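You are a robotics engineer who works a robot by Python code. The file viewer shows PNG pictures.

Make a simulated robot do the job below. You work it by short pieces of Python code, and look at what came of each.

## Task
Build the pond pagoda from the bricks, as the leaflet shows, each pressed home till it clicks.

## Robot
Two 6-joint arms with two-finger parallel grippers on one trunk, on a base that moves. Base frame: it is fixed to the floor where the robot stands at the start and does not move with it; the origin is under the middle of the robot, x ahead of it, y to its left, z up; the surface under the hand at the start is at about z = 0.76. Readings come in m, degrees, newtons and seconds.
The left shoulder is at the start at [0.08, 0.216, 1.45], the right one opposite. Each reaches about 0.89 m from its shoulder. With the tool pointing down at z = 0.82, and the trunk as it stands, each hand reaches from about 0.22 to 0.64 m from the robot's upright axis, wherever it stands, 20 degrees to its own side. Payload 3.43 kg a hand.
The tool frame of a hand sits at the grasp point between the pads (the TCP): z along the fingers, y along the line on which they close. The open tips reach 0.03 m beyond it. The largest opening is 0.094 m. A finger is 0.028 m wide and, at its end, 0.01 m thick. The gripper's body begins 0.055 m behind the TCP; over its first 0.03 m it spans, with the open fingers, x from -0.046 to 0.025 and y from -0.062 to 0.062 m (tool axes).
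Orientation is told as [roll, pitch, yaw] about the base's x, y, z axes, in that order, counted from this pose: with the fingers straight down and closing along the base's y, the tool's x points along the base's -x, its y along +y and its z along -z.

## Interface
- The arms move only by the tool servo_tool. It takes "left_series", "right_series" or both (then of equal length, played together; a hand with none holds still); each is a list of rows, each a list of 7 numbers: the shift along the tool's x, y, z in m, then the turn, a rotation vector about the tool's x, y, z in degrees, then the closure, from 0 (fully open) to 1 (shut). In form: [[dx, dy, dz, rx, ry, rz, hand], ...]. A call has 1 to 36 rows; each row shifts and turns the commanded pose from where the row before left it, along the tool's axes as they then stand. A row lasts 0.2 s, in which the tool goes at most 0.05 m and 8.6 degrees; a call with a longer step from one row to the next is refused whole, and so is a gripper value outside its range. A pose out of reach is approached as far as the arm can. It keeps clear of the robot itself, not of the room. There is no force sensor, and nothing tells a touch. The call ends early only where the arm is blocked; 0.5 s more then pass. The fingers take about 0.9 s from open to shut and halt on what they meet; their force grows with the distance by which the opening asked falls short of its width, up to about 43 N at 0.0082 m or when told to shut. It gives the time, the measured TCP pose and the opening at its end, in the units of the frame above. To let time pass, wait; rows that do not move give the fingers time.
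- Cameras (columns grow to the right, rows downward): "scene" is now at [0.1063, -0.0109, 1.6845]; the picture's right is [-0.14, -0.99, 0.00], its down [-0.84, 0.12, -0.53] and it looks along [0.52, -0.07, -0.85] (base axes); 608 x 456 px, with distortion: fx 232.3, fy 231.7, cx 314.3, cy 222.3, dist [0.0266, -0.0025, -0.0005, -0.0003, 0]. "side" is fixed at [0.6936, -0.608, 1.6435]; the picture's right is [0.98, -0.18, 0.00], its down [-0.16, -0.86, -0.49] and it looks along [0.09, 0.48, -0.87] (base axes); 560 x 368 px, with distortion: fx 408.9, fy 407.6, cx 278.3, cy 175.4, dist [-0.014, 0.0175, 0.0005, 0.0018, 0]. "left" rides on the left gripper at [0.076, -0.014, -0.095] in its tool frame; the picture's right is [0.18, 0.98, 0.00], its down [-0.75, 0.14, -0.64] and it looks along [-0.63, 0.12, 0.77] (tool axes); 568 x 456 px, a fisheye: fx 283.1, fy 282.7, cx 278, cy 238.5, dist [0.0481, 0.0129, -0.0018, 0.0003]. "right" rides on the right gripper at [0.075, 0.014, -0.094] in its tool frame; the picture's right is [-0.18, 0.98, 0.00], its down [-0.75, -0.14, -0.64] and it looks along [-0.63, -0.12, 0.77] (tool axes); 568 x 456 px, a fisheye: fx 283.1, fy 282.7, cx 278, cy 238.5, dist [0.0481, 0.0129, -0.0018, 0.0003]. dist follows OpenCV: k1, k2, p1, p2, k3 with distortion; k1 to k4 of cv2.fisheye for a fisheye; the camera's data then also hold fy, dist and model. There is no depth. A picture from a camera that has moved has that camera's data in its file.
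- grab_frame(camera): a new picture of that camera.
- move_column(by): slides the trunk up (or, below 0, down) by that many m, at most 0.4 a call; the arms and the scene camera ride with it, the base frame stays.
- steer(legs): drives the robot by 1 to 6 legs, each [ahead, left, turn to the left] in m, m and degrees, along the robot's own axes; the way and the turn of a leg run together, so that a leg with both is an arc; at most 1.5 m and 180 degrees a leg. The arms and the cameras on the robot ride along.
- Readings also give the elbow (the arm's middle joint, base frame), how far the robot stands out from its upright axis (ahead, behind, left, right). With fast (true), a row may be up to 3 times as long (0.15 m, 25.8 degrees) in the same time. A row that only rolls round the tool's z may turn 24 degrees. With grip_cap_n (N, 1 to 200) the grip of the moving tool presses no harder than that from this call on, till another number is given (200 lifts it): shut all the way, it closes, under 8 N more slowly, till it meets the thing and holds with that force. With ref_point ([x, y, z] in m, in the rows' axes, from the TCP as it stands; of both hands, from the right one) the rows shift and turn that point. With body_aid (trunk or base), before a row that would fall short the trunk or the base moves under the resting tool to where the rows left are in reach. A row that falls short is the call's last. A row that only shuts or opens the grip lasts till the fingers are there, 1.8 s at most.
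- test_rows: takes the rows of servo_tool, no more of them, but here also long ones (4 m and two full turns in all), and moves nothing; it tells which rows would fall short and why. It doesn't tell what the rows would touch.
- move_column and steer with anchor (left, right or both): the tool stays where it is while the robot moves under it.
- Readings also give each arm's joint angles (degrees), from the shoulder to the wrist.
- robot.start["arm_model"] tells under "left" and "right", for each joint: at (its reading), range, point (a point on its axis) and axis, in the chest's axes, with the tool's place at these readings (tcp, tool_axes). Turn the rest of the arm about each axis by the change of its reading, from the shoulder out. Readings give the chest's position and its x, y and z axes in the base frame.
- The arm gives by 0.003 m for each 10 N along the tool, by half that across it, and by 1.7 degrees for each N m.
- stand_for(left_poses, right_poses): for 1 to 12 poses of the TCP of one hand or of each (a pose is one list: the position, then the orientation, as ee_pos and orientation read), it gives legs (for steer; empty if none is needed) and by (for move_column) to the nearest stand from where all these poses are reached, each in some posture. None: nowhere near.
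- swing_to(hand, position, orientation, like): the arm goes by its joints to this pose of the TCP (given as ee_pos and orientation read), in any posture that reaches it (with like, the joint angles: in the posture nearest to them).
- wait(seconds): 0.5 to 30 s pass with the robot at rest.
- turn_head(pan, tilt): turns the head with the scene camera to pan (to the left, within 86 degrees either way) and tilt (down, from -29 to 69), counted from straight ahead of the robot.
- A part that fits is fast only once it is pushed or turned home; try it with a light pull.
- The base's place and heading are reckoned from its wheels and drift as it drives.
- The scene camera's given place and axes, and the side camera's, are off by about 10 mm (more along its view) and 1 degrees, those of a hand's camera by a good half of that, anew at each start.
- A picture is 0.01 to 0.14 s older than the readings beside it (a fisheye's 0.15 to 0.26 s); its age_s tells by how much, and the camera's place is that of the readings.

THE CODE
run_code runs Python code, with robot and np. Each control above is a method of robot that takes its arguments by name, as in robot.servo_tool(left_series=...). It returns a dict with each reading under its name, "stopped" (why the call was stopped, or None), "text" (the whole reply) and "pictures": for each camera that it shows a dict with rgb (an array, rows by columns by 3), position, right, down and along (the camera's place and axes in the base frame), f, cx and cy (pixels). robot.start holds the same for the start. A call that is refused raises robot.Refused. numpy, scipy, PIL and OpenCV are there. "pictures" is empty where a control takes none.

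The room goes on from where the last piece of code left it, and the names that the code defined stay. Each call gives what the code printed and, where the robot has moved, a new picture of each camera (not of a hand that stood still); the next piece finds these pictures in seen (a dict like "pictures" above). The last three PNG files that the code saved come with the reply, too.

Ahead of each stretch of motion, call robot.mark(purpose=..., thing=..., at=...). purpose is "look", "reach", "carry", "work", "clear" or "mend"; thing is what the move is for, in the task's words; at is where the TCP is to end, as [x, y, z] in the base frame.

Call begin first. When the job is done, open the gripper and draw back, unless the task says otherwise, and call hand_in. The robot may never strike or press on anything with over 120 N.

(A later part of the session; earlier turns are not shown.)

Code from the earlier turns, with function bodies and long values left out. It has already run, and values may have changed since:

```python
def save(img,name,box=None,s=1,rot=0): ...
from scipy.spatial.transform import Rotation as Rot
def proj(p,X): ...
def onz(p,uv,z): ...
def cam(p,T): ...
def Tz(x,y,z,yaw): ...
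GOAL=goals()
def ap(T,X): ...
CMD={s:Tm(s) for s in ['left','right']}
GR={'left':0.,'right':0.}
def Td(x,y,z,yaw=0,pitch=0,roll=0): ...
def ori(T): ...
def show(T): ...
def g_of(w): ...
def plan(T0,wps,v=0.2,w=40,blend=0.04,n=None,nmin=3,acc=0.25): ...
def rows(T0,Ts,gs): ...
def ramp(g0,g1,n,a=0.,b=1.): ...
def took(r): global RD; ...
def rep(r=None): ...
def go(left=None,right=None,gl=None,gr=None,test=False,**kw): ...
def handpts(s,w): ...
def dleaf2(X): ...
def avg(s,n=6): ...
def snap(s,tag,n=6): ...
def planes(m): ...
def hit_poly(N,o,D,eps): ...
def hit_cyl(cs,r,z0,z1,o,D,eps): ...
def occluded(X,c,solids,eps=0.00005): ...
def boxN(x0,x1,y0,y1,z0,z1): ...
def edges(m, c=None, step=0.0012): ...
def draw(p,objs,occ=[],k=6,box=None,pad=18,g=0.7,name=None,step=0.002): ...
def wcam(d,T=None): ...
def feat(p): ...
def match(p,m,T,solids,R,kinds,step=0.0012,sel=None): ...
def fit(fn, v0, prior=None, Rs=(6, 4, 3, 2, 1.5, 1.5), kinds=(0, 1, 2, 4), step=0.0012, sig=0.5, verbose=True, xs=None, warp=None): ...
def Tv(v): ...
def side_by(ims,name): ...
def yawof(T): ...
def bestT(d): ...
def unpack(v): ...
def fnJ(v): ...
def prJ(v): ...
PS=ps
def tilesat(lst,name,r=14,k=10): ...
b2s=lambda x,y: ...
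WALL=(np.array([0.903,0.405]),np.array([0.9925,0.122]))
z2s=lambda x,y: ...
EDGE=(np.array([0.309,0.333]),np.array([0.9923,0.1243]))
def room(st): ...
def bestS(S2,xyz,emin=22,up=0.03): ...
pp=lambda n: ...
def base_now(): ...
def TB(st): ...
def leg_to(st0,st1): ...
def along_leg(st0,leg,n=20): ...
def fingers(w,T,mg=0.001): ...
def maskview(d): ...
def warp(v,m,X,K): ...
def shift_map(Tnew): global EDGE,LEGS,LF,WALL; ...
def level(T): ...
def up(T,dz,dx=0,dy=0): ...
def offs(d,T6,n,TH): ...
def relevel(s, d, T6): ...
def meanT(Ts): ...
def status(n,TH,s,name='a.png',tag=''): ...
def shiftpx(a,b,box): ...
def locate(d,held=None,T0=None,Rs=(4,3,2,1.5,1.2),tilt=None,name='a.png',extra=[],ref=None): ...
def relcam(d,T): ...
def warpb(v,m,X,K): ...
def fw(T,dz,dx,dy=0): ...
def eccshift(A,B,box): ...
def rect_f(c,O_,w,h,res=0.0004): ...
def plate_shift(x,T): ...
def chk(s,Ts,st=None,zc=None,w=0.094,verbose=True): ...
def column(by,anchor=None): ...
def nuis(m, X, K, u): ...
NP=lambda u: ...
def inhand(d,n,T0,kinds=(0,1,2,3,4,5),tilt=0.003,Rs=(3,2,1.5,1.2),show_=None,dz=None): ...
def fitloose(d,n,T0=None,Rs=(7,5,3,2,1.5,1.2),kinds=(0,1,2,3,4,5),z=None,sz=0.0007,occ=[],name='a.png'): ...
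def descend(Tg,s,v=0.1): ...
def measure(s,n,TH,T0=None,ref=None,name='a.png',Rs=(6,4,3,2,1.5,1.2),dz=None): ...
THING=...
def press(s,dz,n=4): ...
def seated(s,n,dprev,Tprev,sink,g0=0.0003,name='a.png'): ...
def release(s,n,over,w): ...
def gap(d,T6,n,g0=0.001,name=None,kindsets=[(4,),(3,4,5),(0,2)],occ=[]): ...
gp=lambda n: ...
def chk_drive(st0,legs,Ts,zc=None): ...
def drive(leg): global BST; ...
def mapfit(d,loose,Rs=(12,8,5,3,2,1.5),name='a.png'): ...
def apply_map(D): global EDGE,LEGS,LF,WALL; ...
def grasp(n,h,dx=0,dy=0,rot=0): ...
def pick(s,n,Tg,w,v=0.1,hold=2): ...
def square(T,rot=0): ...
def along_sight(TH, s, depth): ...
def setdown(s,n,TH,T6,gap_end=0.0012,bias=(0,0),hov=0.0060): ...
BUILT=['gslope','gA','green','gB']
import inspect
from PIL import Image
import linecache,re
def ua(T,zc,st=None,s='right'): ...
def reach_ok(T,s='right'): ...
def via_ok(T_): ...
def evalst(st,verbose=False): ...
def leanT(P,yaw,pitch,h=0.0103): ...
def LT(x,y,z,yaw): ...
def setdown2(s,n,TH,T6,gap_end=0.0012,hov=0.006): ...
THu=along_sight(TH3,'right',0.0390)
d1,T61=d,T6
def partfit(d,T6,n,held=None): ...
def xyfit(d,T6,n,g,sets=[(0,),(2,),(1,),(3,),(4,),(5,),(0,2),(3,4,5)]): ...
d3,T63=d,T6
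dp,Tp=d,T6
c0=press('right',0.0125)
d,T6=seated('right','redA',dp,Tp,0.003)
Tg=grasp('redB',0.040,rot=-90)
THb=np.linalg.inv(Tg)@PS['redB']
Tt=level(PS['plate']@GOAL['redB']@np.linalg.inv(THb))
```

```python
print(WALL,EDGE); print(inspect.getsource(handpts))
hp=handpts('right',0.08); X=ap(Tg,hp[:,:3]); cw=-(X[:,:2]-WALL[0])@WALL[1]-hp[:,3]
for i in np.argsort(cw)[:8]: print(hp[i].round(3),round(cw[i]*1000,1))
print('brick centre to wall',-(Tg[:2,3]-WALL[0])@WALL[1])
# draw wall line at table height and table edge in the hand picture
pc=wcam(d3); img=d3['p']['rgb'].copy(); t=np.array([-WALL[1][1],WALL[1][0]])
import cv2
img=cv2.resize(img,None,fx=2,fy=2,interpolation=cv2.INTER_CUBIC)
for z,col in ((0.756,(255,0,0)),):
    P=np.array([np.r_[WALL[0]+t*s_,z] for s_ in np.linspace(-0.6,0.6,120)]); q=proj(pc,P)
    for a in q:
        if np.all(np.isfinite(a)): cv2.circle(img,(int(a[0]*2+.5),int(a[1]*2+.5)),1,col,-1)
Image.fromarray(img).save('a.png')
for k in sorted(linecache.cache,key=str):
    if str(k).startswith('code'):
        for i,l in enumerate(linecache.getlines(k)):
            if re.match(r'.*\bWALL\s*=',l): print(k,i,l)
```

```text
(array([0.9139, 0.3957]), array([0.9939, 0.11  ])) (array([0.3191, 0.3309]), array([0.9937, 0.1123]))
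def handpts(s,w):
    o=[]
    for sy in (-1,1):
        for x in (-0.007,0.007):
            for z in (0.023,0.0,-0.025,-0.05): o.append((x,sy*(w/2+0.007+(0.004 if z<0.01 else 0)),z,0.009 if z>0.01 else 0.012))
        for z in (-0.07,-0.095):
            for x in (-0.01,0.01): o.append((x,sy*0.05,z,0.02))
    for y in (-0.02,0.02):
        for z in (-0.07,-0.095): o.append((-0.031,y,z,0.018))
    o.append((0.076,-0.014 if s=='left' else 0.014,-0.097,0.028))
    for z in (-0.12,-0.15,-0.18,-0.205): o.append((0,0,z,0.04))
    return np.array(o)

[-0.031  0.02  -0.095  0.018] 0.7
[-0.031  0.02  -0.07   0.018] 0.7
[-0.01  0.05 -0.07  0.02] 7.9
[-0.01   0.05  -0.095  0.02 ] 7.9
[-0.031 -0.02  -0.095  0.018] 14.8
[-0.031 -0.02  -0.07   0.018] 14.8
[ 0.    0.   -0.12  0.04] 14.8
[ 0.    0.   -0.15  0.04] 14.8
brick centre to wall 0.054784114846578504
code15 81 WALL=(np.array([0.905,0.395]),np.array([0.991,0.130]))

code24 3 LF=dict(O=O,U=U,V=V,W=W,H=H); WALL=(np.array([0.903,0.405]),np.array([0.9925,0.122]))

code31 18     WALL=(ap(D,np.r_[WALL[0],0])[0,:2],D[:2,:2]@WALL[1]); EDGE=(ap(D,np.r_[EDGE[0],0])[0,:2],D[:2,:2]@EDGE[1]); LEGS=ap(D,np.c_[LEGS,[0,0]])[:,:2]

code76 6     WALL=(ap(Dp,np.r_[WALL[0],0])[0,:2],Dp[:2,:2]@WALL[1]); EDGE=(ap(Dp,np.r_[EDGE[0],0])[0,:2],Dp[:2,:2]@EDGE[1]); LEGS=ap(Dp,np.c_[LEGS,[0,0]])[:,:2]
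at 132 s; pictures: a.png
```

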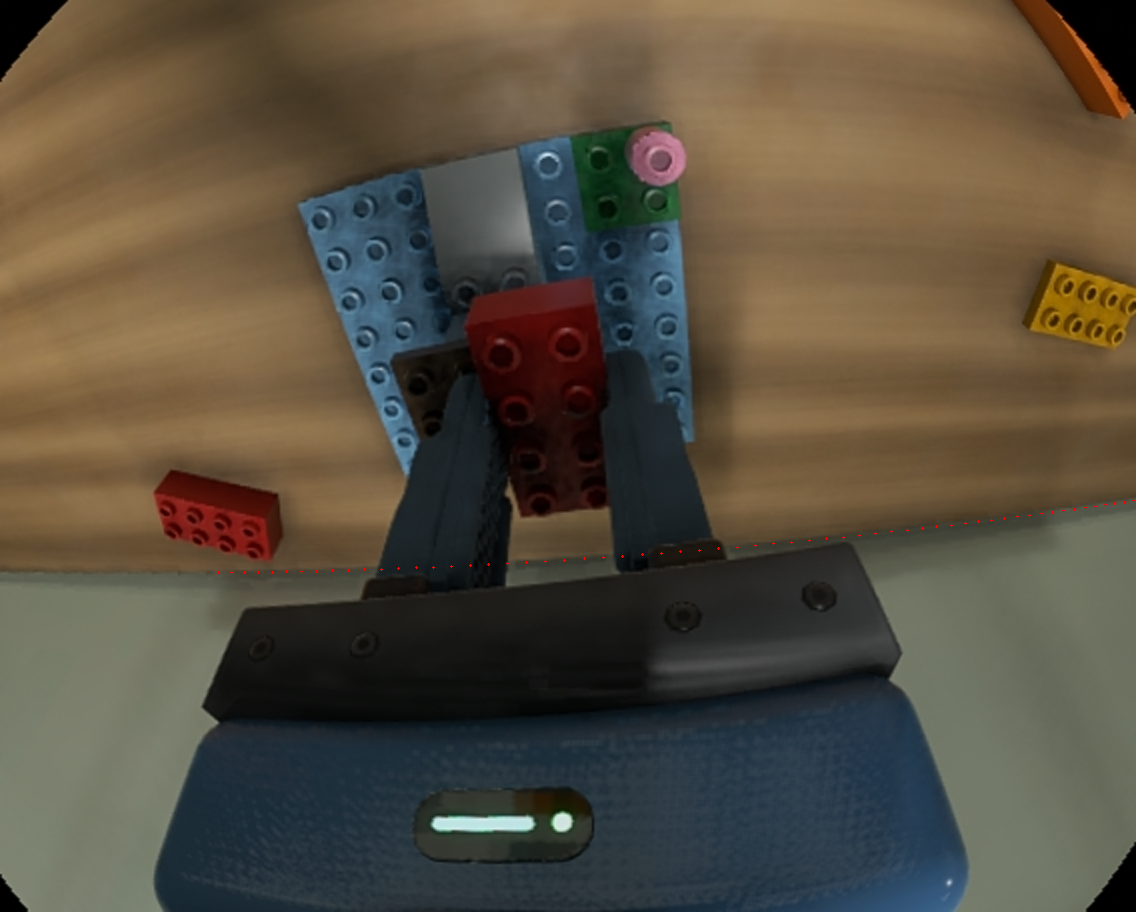

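```python
ps=avg('side',8); pn=avg('scene',8)
save(ps['rgb'],'a.png',(170,0,330,110),7)
save(ps['rgb'],'b.png',(310,260,470,368),7)
save(pn['rgb'],'c.png',(190,130,350,290),7)
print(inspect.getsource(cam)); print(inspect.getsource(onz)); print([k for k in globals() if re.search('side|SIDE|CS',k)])
```

```text
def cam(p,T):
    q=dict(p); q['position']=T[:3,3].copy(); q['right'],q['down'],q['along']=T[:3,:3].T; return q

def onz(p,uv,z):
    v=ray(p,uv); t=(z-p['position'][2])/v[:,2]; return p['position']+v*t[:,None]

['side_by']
at 132 s; pictures: a.png, b.png, c.png
```

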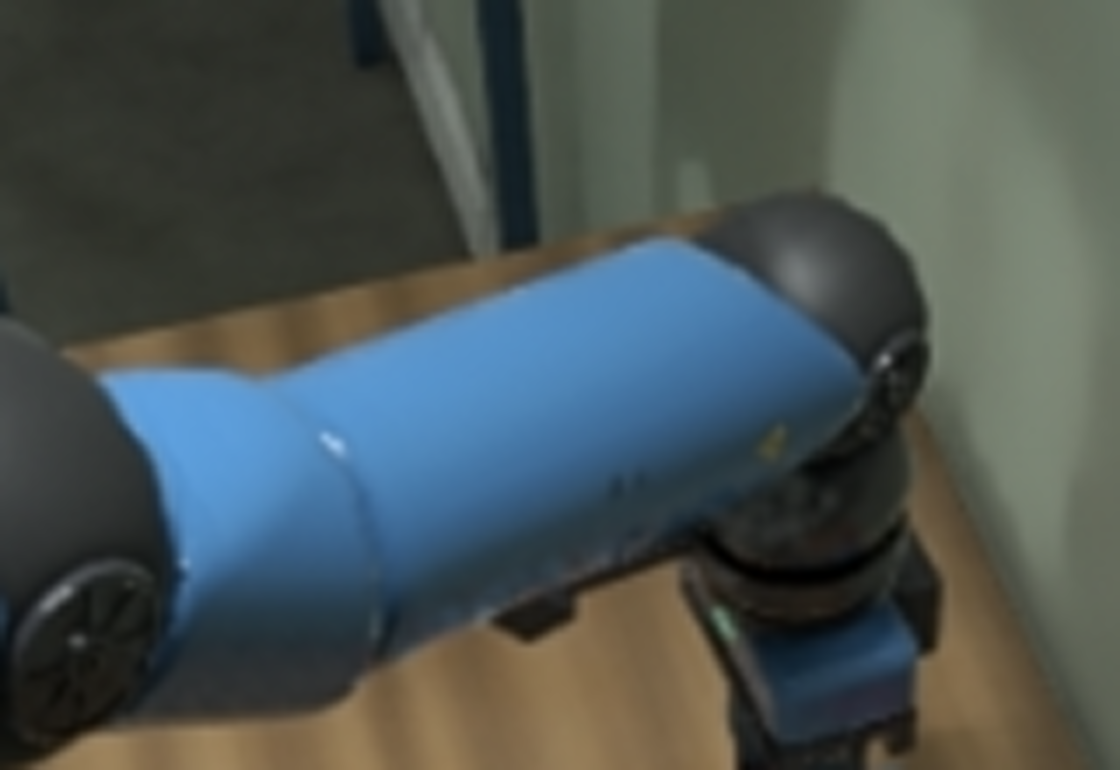

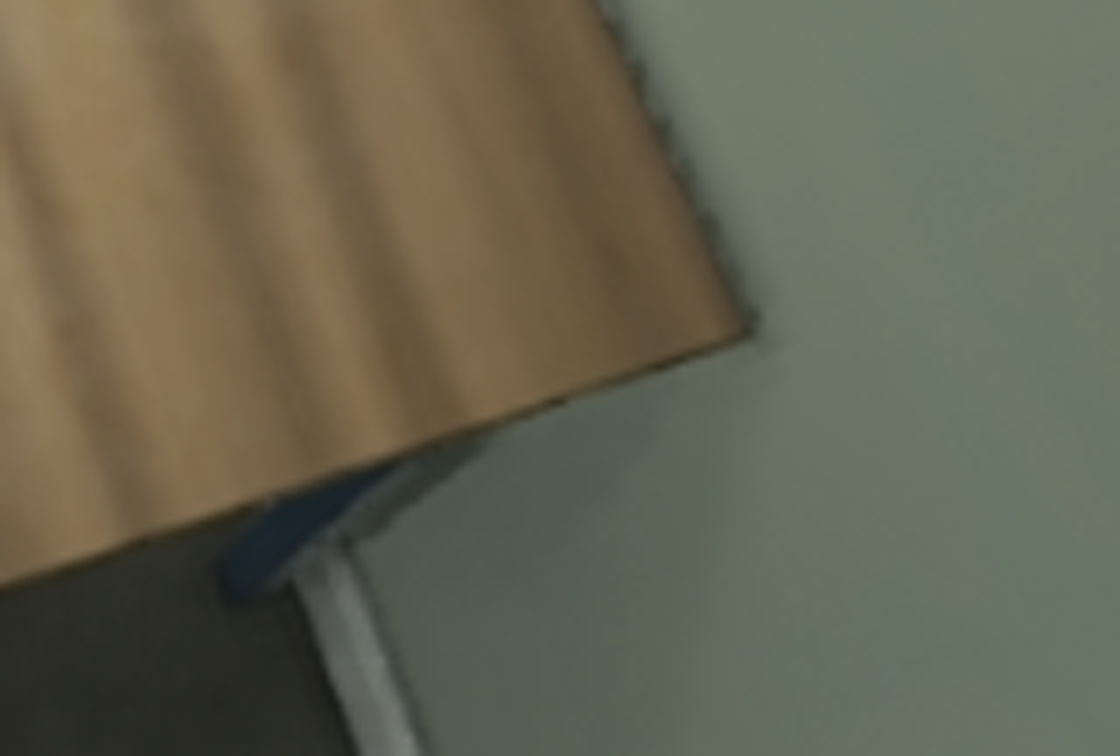

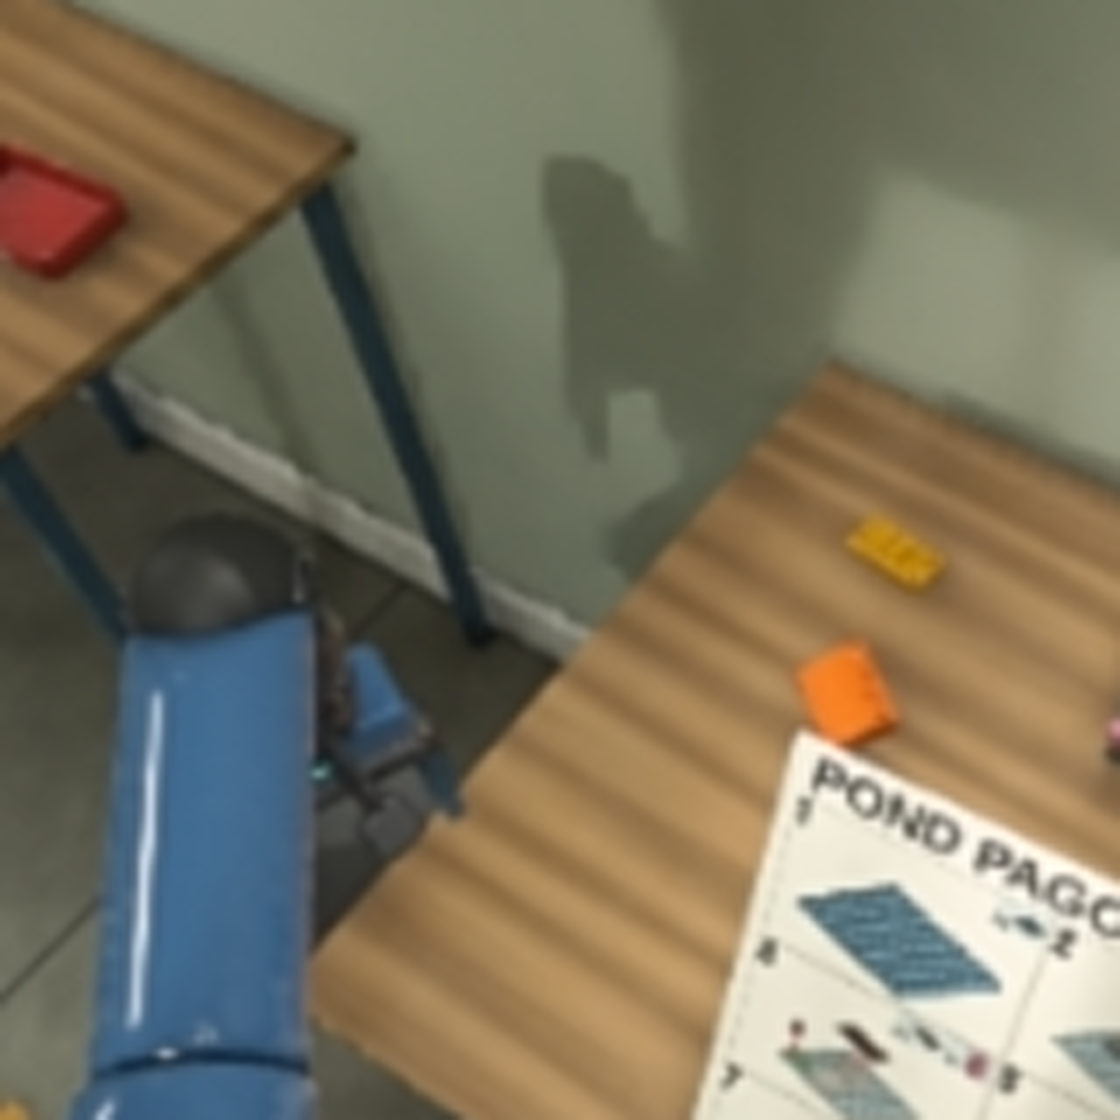

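```python
def px(box,s,pts): return np.array(pts)/s+np.array(box[:2])-0.5
nrm=WALL[1]
sk=onz(ps,px((310,260),7,[(295,590),(360,752)]),0); sk2=onz(ps,px((170,0),7,[(400,70),(470,255)]),0)
te=onz(ps,px((310,260),7,[(753,328),(590,0)]),0.756); te2=onz(ps,px((170,0),7,[(925,420),(1100,750)]),0.756)
leg=onz(ps,px((310,260),7,[(240,585)]),0)
for nm,P in (('skirt',sk),('skirt far',sk2),('edge',te),('edge far',te2),('leg',leg)): print(nm,P[:,:2].round(3).tolist(),((P[:,:2]-WALL[0])@nrm*1000).round())
for h in (0.06,0.08,0.1,0.12): P=onz(ps,px((310,260),7,[(350,545),(425,752)]),h); P2=onz(ps,px((170,0),7,[(410,0),(490,215)]),h); print(h,((P[:,:2]-WALL[0])@nrm*1000).round(),((P2[:,:2]-WALL[0])@nrm*1000).round())
print(np.cross(ps['along'],ps['right']))
```

```text
skirt [[0.999, -0.461], [1.012, -0.543]] [-9. -6.]
skirt far [[0.765, 1.489], [0.794, 1.252]] [-28. -25.]
edge [[1.014, -0.482], [0.998, -0.375]] [ 3. -1.]
edge far [[0.925, 0.261], [0.955, 0.074]] [-4.  6.]
leg [[0.971, -0.453]] [-36.]
0.06 [15. 13.] [-11. -10.]
0.08 [10.  9.] [-15. -14.]
0.1 [6. 5.] [-19. -18.]
0.12 [2. 0.] [-23. -22.]
[-0.1585 -0.8566 -0.4911]
at 132 s; pictures: none, as the robot has not moved
```

```python
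PS['redB']=Tz(0.9210,-0.1702,0.7560,76.0)
def leanG(Tb,rot,pitch,h,fwd=0):
    yaw=yawof(Tb)+rot; T_=Td(0,0,0,yaw,pitch); f=np.array([np.cos(np.radians(yaw)),np.sin(np.radians(yaw)),0])
    T_[:3,3]=Tb[:3,3]+[0,0,h]+f*fwd-T_[:3,2]*0.0328; return T_
def wallbox(T):
    C=np.array([[x,y,z] for x in (-0.046,0.025) for y in (-0.062,0.062) for z in (-0.055,-0.085)]); return (-(ap(T,C)[:,:2]-WALL[0])@WALL[1]).min()
Tg=leanG(PS['redB'],-90,-10,0.007,-0.001); print(Tg[:3,3],ori(Tg),wallbox(Tg))
THb=np.linalg.inv(Tg)@PS['redB']
Tt=PS['plate']@GOAL['redB']@Tz(0,0,0,180)@np.linalg.inv(THb); print(Tt[:3,3],ori(Tt))
for zc_ in (1.435,1.44,1.445,1.45,1.458):
    print(zc_); chk('right',[Tg,up(Tg,0.03)],zc=zc_,w=0.08); chk('right',[up(Tt,-0.012),Tt,up(Tt,0.03)],zc=zc_,w=0.08)
```

```text
[ 0.9145 -0.1686  0.7953] [ -0. -10. -14.] 0.0064002082725315955
[ 0.8286 -0.0344  0.8463] [ -0.   -10.   101.05]
1.435
right clear mm arm 28 hand 224 wall 19 | elbow 38.4..50.2 wristpitch max 69 yaw -28..-28
right clear mm arm 21 hand 203 wall 60 | elbow 53.5..64.3 wristpitch max 85 yaw -16..-16
1.44
right clear mm arm 34 hand 224 wall 19 | elbow 35.8..48.5 wristpitch max 68 yaw -28..-28
right clear mm arm 26 hand 203 wall 60 | elbow 52.0..63.2 wristpitch max 85 yaw -16..-16
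1.445
right clear mm arm 41 hand 224 wall 19 | elbow 32.8..46.8 wristpitch max 67 yaw -28..-28
right clear mm arm 31 hand 203 wall 60 | elbow 50.4..62.0 wristpitch max 84 yaw -16..-16
1.45
right clear mm arm 48 hand 224 wall 19 | elbow 29.4..44.9 wristpitch max 66 yaw -28..-28
right clear mm arm 36 hand 203 wall 60 | elbow 48.7..60.8 wristpitch max 83 yaw -16..-16
1.458
right clear mm arm 59 hand 224 wall 19 | elbow 21.3..41.6 wristpitch max 63 yaw -28..-28
right clear mm arm 44 hand 203 wall 60 | elbow 45.8..58.8 wristpitch max 81 yaw -16..-16
at 132 s; pictures: none, as the robot has not moved
```

```python
Tg=leanG(PS['redB'],-90,-12,0.007,0.0); print(Tg[:3,3],ori(Tg),wallbox(Tg))
over=0.7558-0.7449
cu=up(CMD['right'],over); Th=up(Tg,0.03,-0.004,0.001)
pth=plan(cu,[up(cu,0.032),Td(0.868,-0.10,0.872,-4,-8),up(Th,0.012,-0.004,0.006),Th],v=0.18,blend=0.035); n=len(pth)
o=chk('right',pth+[Tg],w=0.08); print(n,min(wallbox(P) for P in pth))
for P,a in zip(pth,o): print(P[:3,3].round(3),ori(P).round(0),(a[:3]*1000).round(0),a[3:].round(0))
t=robot.test_rows(right_series=rows(CMD['right'],[cu]+pth+[Tg],GR['right']))['text']; print(t)
if 'every row' in t and o[:,:2].min()>0.02:
    release('right','redA',over,0.044)
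    robot.mark(purpose='reach',thing=THING['redB'],at=Tg[:3,3].round(4).tolist())
    go(right=pth+[Th]*2,gr=ramp(GR['right'],g_of(0.078),n,0.3,0.85)+[g_of(0.078)]*2)
    d=snap('right','hover redB'); Tb=fitloose(d,'redB',name='a.png')
```

```text
[ 0.9144 -0.1686  0.7951] [  0. -12. -14.] 0.00857087586567792
right clear mm arm 37 hand 171 wall 22 | elbow 26.9..59.8 wristpitch max 81 yaw -27..-9
10 0.012436508889221253
[0.822 0.004 0.852] [ 0.  0. 11.] [ 78. 176.  84.] [38. 73. -9.]
[0.822 0.003 0.867] [-0. -0. 11.] [ 71. 171.  84.] [45. 78. -9.]
[ 0.832 -0.018  0.877] [-0. -2.  8.] [ 59. 173.  80.] [ 52.  81. -11.]
[ 0.845 -0.049  0.875] [-0. -4.  3.] [ 49. 180.  72.] [ 57.  80. -14.]
[ 0.859 -0.08   0.873] [-0. -6. -1.] [ 41. 188.  63.] [ 60.  79. -17.]
[ 0.874 -0.109  0.865] [-0. -9. -6.] [ 37. 200.  53.] [ 60.  76. -20.]
[ 0.89  -0.135  0.852] [ -0. -10. -10.] [ 38. 217.  41.] [ 56.  72. -23.]
[ 0.902 -0.155  0.84 ] [ -0. -12. -13.] [ 41. 226.  32.] [ 52.  68. -25.]
[ 0.909 -0.165  0.83 ] [ -0. -12. -14.] [ 45. 226.  27.] [ 47.  65. -27.]
[ 0.91  -0.168  0.825] [ -0. -12. -14.] [ 48. 225.  26.] [ 45.  63. -27.]
every row is in reach
t 132.8 stopped None chest [0.1935, -0.2422, 1.457] base [0.1898, -0.2413, 47.1]
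  left ([0.396, 0.3014, 0.8956], [0.1, 0.3, 71.2]) w 0.0844 err mm [-1.5 -1.6  0.9] [-0.25  0.19 -0.17] [0.5, 16.7, 0.0, 76.3, 0.1, -93.3, 23.4]
  right ([0.8211, 0.0046, 0.8469], [-0.2, -0.1, 10.8]) w 0.0443 err mm [-0.6  0.6  0.6] [-0.18 -0.14 -0.05] [8.3, 35.9, 0.0, 36.1, -0.3, -72.1, 28.3]
t 135.5 stopped None chest [0.1935, -0.2422, 1.4571] base [0.1898, -0.2413, 47.1]
  left ([0.396, 0.3013, 0.8953], [0.1, 0.3, 71.2]) w 0.0844 err mm [-1.5 -1.7  0.6] [-0.25  0.19 -0.17] [0.5, 16.7, 0.0, 76.3, 0.1, -93.3, 23.4]
  right ([0.9091, -0.1672, 0.8274], [-0.2, -12.0, -14.0]) w 0.0775 err mm [-1.3  0.4  2.3] [-0.19  0.05 -0.04] [26.8, 27.6, 0.0, 45.8, -7.7, -63.7, 37.4]
redB [ 0.9215 -0.1713  0.756 ] yaw 76.19 sd [0.42 0.2  0.52] nuis [-0.17  0.02 -0.19  0.37] n 527 med 0.29
at 135 s; pictures: scene, right, side, a.png
```

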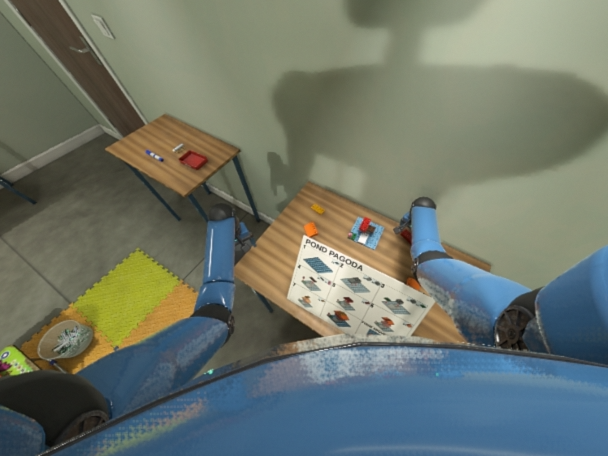

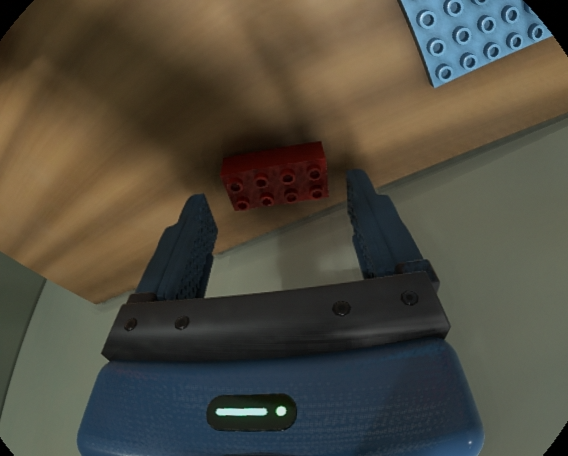

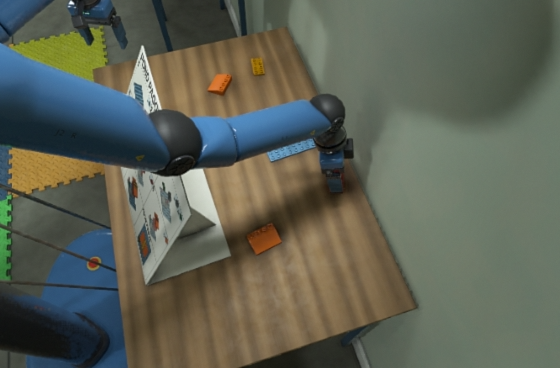

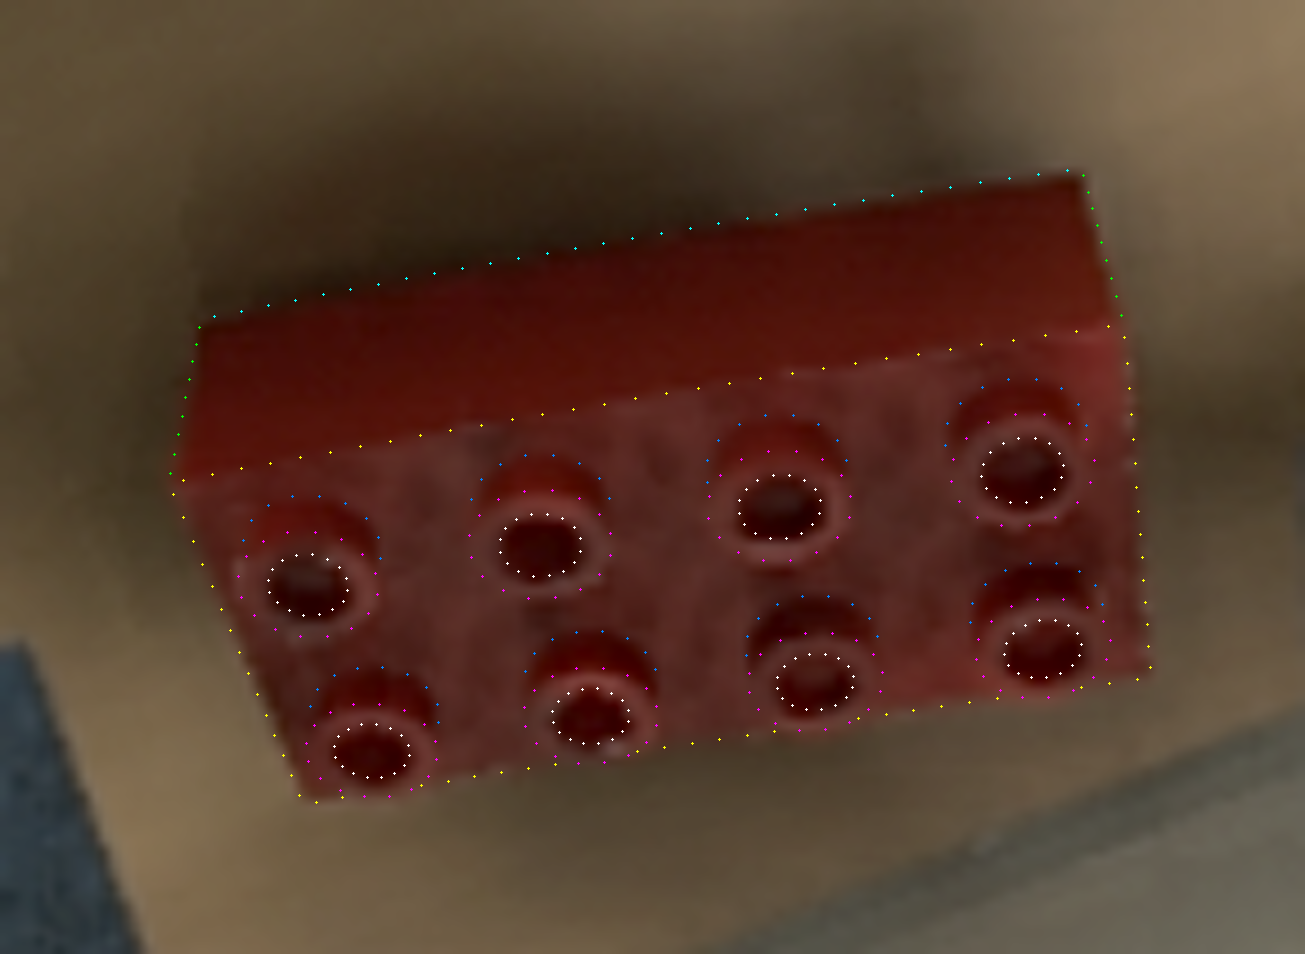

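```python
PS['redB']=Tz(0.9215,-0.1713,0.7560,76.1)
Tg=leanG(PS['redB'],-90,-12,0.007,0.0)
d,THg=pick('right','redB',Tg,0.0635)
THn=np.linalg.inv(Tg)@PS['redB']; print(THn[:3,3]*1000, np.degrees(Rot.from_matrix(np.diag([-1.,1,-1])@THn[:3,:3]).as_euler('xyz')))
```

```text
right clear mm arm 51 hand 220 wall 21 | elbow 27.5..42.3 wristpitch max 61 yaw -27..-27
t 137.2 stopped None chest [0.1935, -0.2418, 1.4562] base [0.1898, -0.2413, 47.1]
  left ([0.396, 0.3013, 0.8953], [0.1, 0.3, 71.2]) w 0.0844 err mm [-1.5 -1.7  0.6] [-0.25  0.19 -0.17] [0.5, 16.7, 0.0, 76.6, 0.1, -93.6, 23.4]
  right ([0.9143, -0.1701, 0.7961], [-0.2, -12.0, -14.0]) w 0.0625 err mm [-0.6 -0.4  1. ] [-0.19  0.05 -0.14] [27.3, 33.7, 0.0, 29.1, -8.6, -53.1, 38.6]
in hand redB [ 1.61 -0.35 39.48] rot [12.01  0.03 89.87] sd [0.17 0.65 0.63] nuis [-0.01  0.03 -0.15  0.37] n 465 med 0.35
[ 1.4554  0.     39.647 ] [12.  0. 90.]
at 137 s; pictures: scene, right, side, b.png
```

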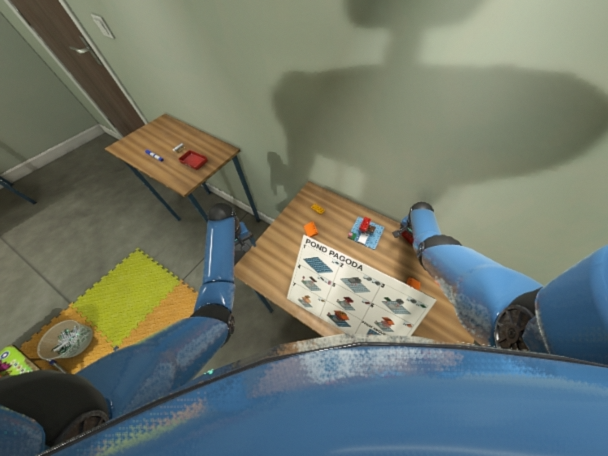

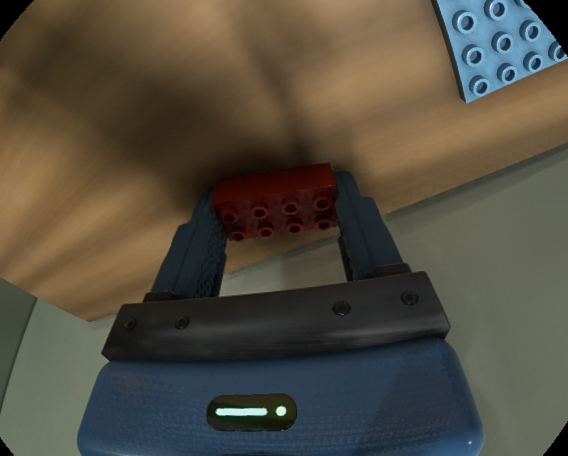

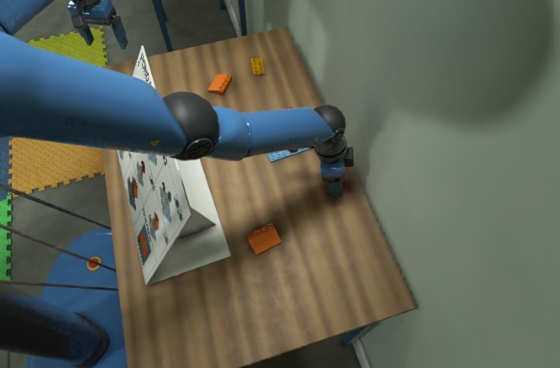

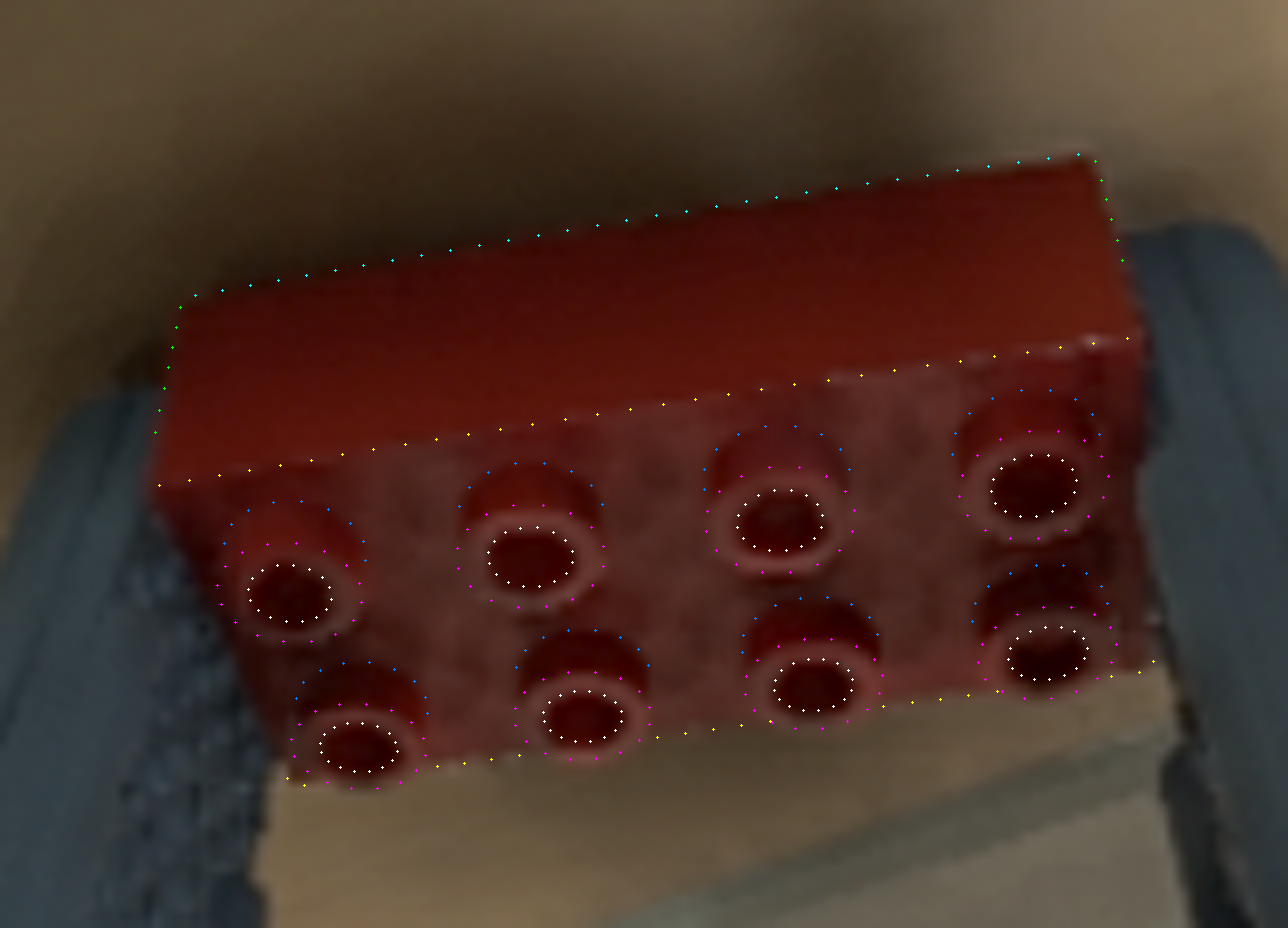

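```python
GOAL['redB']=Tz(0,-0.016,0.0512,180)
Tt=PS['plate']@GOAL['redB']@np.linalg.inv(THg); print(Tt[:3,3],ori(Tt))
Tt=Td(*Tt[:3,3],ori(Tt)[2],-12)
c0=CMD['right']; Th=fw(Tt,0.009,0,-0.004)
wps=[up(c0,0.025,-0.012,0.003),Td(0.868,-0.135,0.858,35,-12),Td(*fw(Tt,0.022,0.004,-0.035)[:3,3],92,-12),fw(Tt,0.013,0,-0.012),Th]
pth=plan(c0,wps,v=0.17,w=42,blend=0.025); n=len(pth)
o=chk('right',pth,w=0.064); print(n,min(wallbox(P) for P in pth))
for P,a in zip(pth,o): print(P[:3,3].round(3),ori(P).round(0),(a[:3]*1000).round(0),a[3:].round(0),round(wallbox(P)*1000),((np.linalg.inv(PS['plate'])@P@THg)[:3,3]*1000).round())
t=robot.test_rows(right_series=rows(CMD['right'],pth+[up(Tt,-0.012)],GR['right']))['text']; print(t)
```

```text
[ 0.8283 -0.0344  0.8459] [  0.0018 -12.0058 101.1792]
right clear mm arm 18 hand 184 wall 24 | elbow 32.9..66.9 wristpitch max 79 yaw -27..-17
18 0.010345892988816528
[ 0.913 -0.169  0.8  ] [ -0. -12. -14.] [ 63. 220.  24.] [ 33.  55. -27.] 10 [  63. -174.    5.]
[ 0.906 -0.167  0.813] [  0. -12. -13.] [ 45. 217.  30.] [ 43.  61. -27.] 17 [  57. -171.   18.]
[ 0.899 -0.162  0.823] [  0. -12.  -7.] [ 34. 209.  38.] [ 50.  64. -26.] 29 [  51. -164.   29.]
[ 0.892 -0.157  0.832] [ -0. -12.   1.] [ 27. 200.  47.] [ 55.  67. -26.] 43 [  45. -157.   37.]
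[ 0.886 -0.152  0.838] [ -0. -12.   9.] [ 22. 192.  53.] [ 59.  68. -26.] 51 [  41. -149.   43.]
[ 0.88  -0.146  0.844] [  0. -12.  18.] [ 20. 187.  55.] [ 62.  70. -26.] 48 [  36. -142.   50.]
[ 0.875 -0.14   0.85 ] [ -0. -12.  26.] [ 18. 184.  58.] [ 64.  71. -26.] 45 [  32. -134.   55.]
[ 0.87  -0.133  0.855] [ -0. -12.  34.] [ 18. 184.  61.] [ 66.  72. -25.] 44 [  27. -125.   60.]
[ 0.865 -0.125  0.858] [  0. -12.  42.] [ 18. 186.  61.] [ 67.  74. -25.] 43 [  24. -116.   63.]
[ 0.86  -0.117  0.861] [  0. -12.  51.] [ 19. 190.  58.] [ 67.  75. -24.] 43 [  20. -105.   66.]
[ 0.856 -0.107  0.862] [ -0. -12.  59.] [ 21. 195.  56.] [ 66.  76. -24.] 43 [ 17. -94.  67.]
[ 0.852 -0.097  0.864] [ -0. -12.  67.] [ 23. 203.  55.] [ 66.  77. -23.] 46 [ 14. -83.  69.]
[ 0.847 -0.087  0.865] [ -0. -12.  75.] [ 26. 209.  54.] [ 65.  77. -22.] 49 [ 11. -73.  70.]
[ 0.843 -0.077  0.866] [  0. -12.  84.] [ 29. 207.  55.] [ 63.  78. -21.] 55 [  8. -61.  71.]
[ 0.838 -0.066  0.866] [  0. -12.  92.] [ 32. 207.  56.] [ 61.  79. -20.] 61 [  5. -49.  71.]
[ 0.834 -0.054  0.862] [ -0. -12.  98.] [ 36. 208.  58.] [ 59.  79. -19.] 66 [  2. -36.  67.]
[ 0.83  -0.043  0.857] [  0. -12. 101.] [ 39. 208.  59.] [ 56.  77. -18.] 66 [  0. -24.  62.]
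[ 0.829 -0.038  0.855] [  0. -12. 101.] [ 41. 209.  60.] [ 54.  76. -17.] 67 [  0. -20.  60.]
every row is in reach
at 137 s; pictures: scene, side
```

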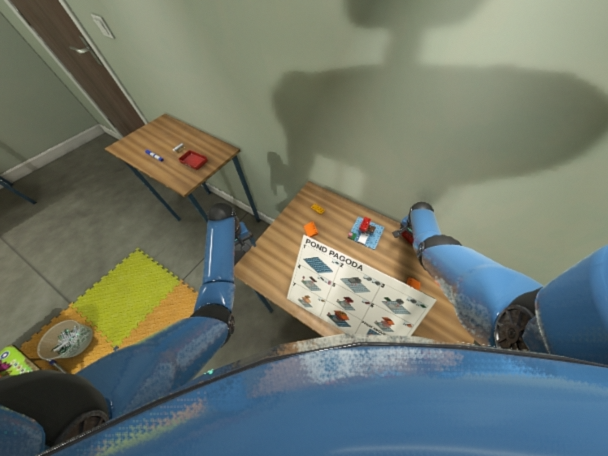

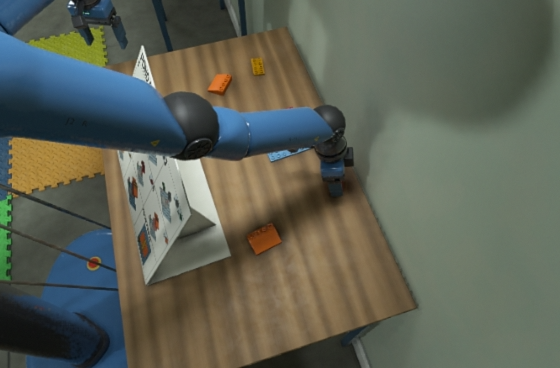

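```python
wps=[up(c0,0.025,-0.010,0.003),Td(0.882,-0.125,0.858,35,-12),Td(*fw(Tt,0.021,0.008,-0.033)[:3,3],92,-12),fw(Tt,0.013,0,-0.012),Th]
pth=plan(c0,wps,v=0.17,w=42,blend=0.025); n=len(pth)
o=chk('right',pth,w=0.064); print(n,min(wallbox(P) for P in pth))
t=robot.test_rows(right_series=rows(CMD['right'],pth,GR['right']))['text']; print(t)
if 'every row' in t and o[:,:3].min()>0.02:
    robot.mark(purpose='carry',thing=THING['redB'],at=Tt[:3,3].round(4).tolist())
    go(right=pth+[Th]*4)
    d,TH,T6,E=measure('right','redB',THg)
    partfit(d,T6,'brown',('redB',TH)); partfit(d,T6,'redA',('redB',TH))
```

```text
right clear mm arm 26 hand 197 wall 23 | elbow 32.8..63.0 wristpitch max 78 yaw -27..-17
18 0.010039794464243716
every row is in reach
t 141.7 stopped None chest [0.1936, -0.2416, 1.4562] base [0.1898, -0.2413, 47.1]
  left ([0.3961, 0.3014, 0.8952], [0.1, 0.3, 71.2]) w 0.0844 err mm [-1.4 -1.6  0.5] [-0.25  0.19 -0.17] [0.5, 16.7, 0.0, 76.6, 0.1, -93.6, 23.4]
  right ([0.8285, -0.0385, 0.8545], [-0.2, -11.7, 101.0]) w 0.0625 err mm [-0.6 -0.2 -0.4] [-0.26 -0.25 -0.22] [17.0, 25.8, 0.0, 54.5, 11.2, -76.5, -72.9]
in hand redB [ 1.26 -0.32 39.77] rot [11.99 -0.07 90.31] sd [0.16 0.64 0.61] nuis [ 0.01  0.1  -0.03  0.46] n 470 med 0.30
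fit [(0, 0, 1229, 0.18), (0, 1, 59, 0.32), (0, 2, 21, 0.44), (0, 4, 2, 0.85), (0, 5, 7, 0.63), (0, 7, 368, 0.42)]
plate [ 0.8225 -0.0095  0.7573] yaw 11.30 tilt [0.08 0.22] sd [0.1  0.17 0.21]
brick rel. to its seat mm [-0.93  6.37  7.35] deg [0.06 0.22 0.19]
brown [((4,), [0.7, 0.92], 28), ((3, 4, 5), [0.67, 0.85], 53), ((0, 2), [0.22, 1.61], 29)]
redA [((4,), [0.12, 0.73], 128), ((3, 4, 5), [0.12, 0.57], 305), ((0, 2), [-0.03, -0.38], 71)]
at 142 s; pictures: scene, right, side, a.png
```

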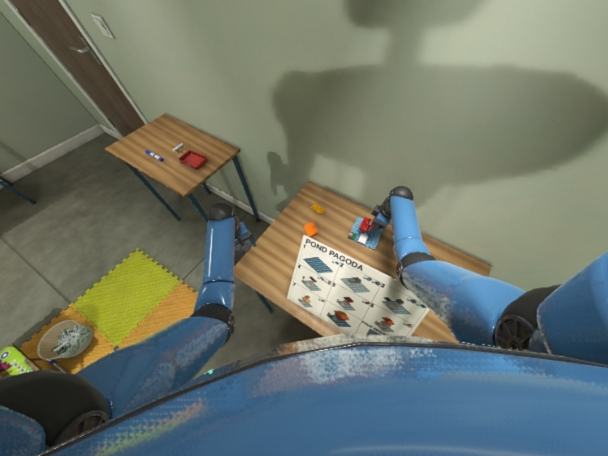

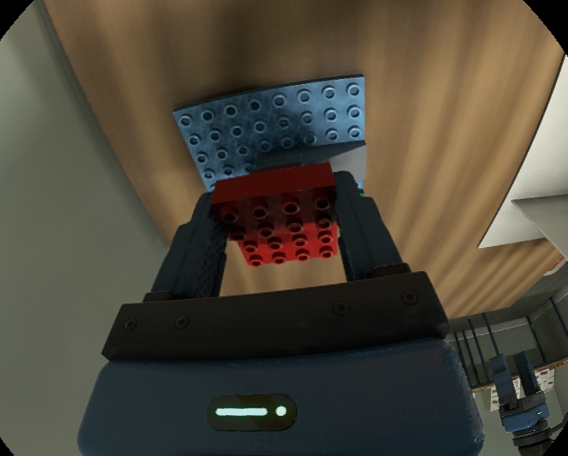

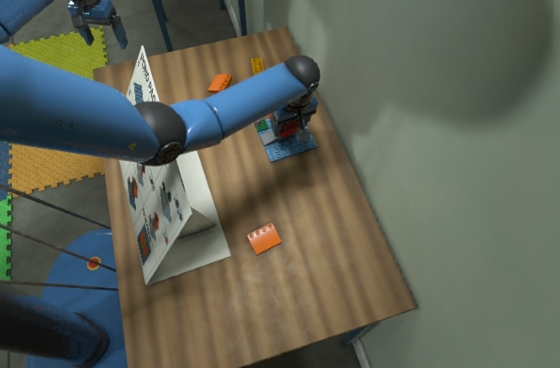

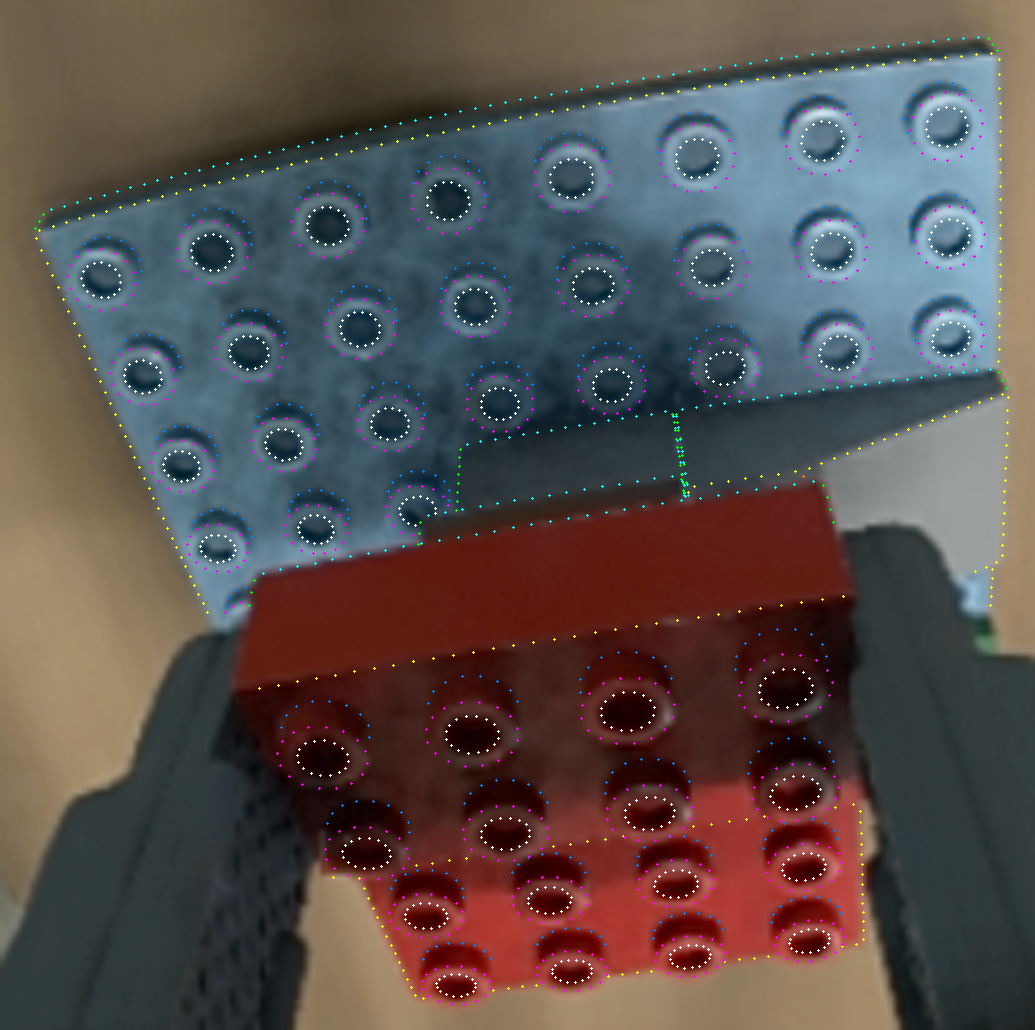

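```python
GOAL['brown']=Tz(0.0001,0.0004,0.0448,0); GOAL['redA']=Tz(0,0.01655,0.0512,0); GOAL['redB']=Tz(0.0001,-0.0156,0.0512,180)
T6=locate(d,('redB',TH),T0=T6,Rs=(3,2,1.5,1.2),name=None); offs(d,T6,'redB',TH)
THu=meanT([TH,TH,THg]); E=offs(d,T6,'redB',THu)
d0,T60=d,T6
def target(s,n,TH,T6,yaw=True):
    E=np.linalg.inv(T6@GOAL[n])@CMD[s]@TH; dy=np.degrees(np.arctan2(E[1,0],E[0,0])) if yaw else 0
    Tt=Tz(0,0,0,-dy)@CMD[s]; Tt[:3,3]=(T6@GOAL[n])[:3,3]-Tt[:3,:3]@TH[:3,3]; return Tt
Tt=target('right','redB',THu,T6); print(Tt[:3,3],ori(Tt))
Th=fw(Tt,0.0058,0,-0.0005)
robot.mark(purpose='carry',thing=THING['redB'],at=Tt[:3,3].round(4).tolist())
go(right=[fw(Tt,0.0068,0.0003,-0.0035),fw(Tt,0.0061,0,-0.0012),Th,Th,Th,Th,Th])
d,TH,T6,E=measure('right','redB',THu,ref=(d0,T60)); offs(d,T6,'redB',THu)
partfit(d,T6,'brown',('redB',TH)); partfit(d,T6,'redA',('redB',TH))
```

```text
fit [(0, 0, 1230, 0.17), (0, 1, 59, 0.29), (0, 2, 21, 0.41), (0, 4, 2, 0.76), (0, 5, 6, 0.37), (0, 7, 359, 0.3)]
plate [ 0.8225 -0.0094  0.7571] yaw 11.30 tilt [0.18 0.24] sd [0.1  0.16 0.21]
brick rel. to its seat mm [-0.78  6.77  7.54] deg [0.16 0.24 0.19]
brick rel. to its seat mm [-0.79  6.91  7.61] deg [0.17 0.25 0.04]
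[ 0.8269 -0.0317  0.8474] [  0.     -12.     101.1343]
t 143.2 stopped None chest [0.1936, -0.2417, 1.4562] base [0.1898, -0.2413, 47.1]
  left ([0.396, 0.3014, 0.8952], [0.1, 0.3, 71.2]) w 0.0844 err mm [-1.5 -1.6  0.5] [-0.25  0.19 -0.17] [0.5, 16.7, 0.0, 76.6, 0.1, -93.6, 23.4]
  right ([0.8265, -0.0305, 0.8542], [-0.2, -11.7, 101.0]) w 0.0625 err mm [-0.5  1.7  1. ] [-0.26 -0.25 -0.18] [16.3, 26.1, 0.0, 53.8, 11.2, -75.9, -72.2]
in hand redB [ 1.5  -0.24 39.46] rot [11.98 -0.06 90.27] sd [0.16 0.65 0.62] nuis [ 0.01  0.08 -0.03  0.33] n 467 med 0.32
fit [(0, 0, 915, 0.4), (0, 1, 31, 0.37), (0, 2, 14, 0.84), (0, 4, 2, 1.07), (0, 5, 6, 0.23), (0, 7, 252, 0.45)]
plate [ 0.8219 -0.0042  0.7566] yaw 11.35 tilt [-0.22  0.36] sd [0.13 0.23 0.3 ]
brick rel. to its seat mm [0.71 6.34 6.4 ] deg [-0.24  0.36  0.07]
brick rel. to its seat mm [0.62 6.17 6.23] deg [-0.23  0.36 -0.05]
brown [((4,), [0.04, -1.97], 25), ((3, 4, 5), [-0.21, -0.56], 47), ((0, 2), [-0.05, -2.48], 49)]
redA [((4,), [0.41, -0.36], 92), ((3, 4, 5), [0.21, -0.11], 224), ((0, 2), [-0.18, -39.29], 37)]
at 143 s; pictures: scene, right, side, a.png
```

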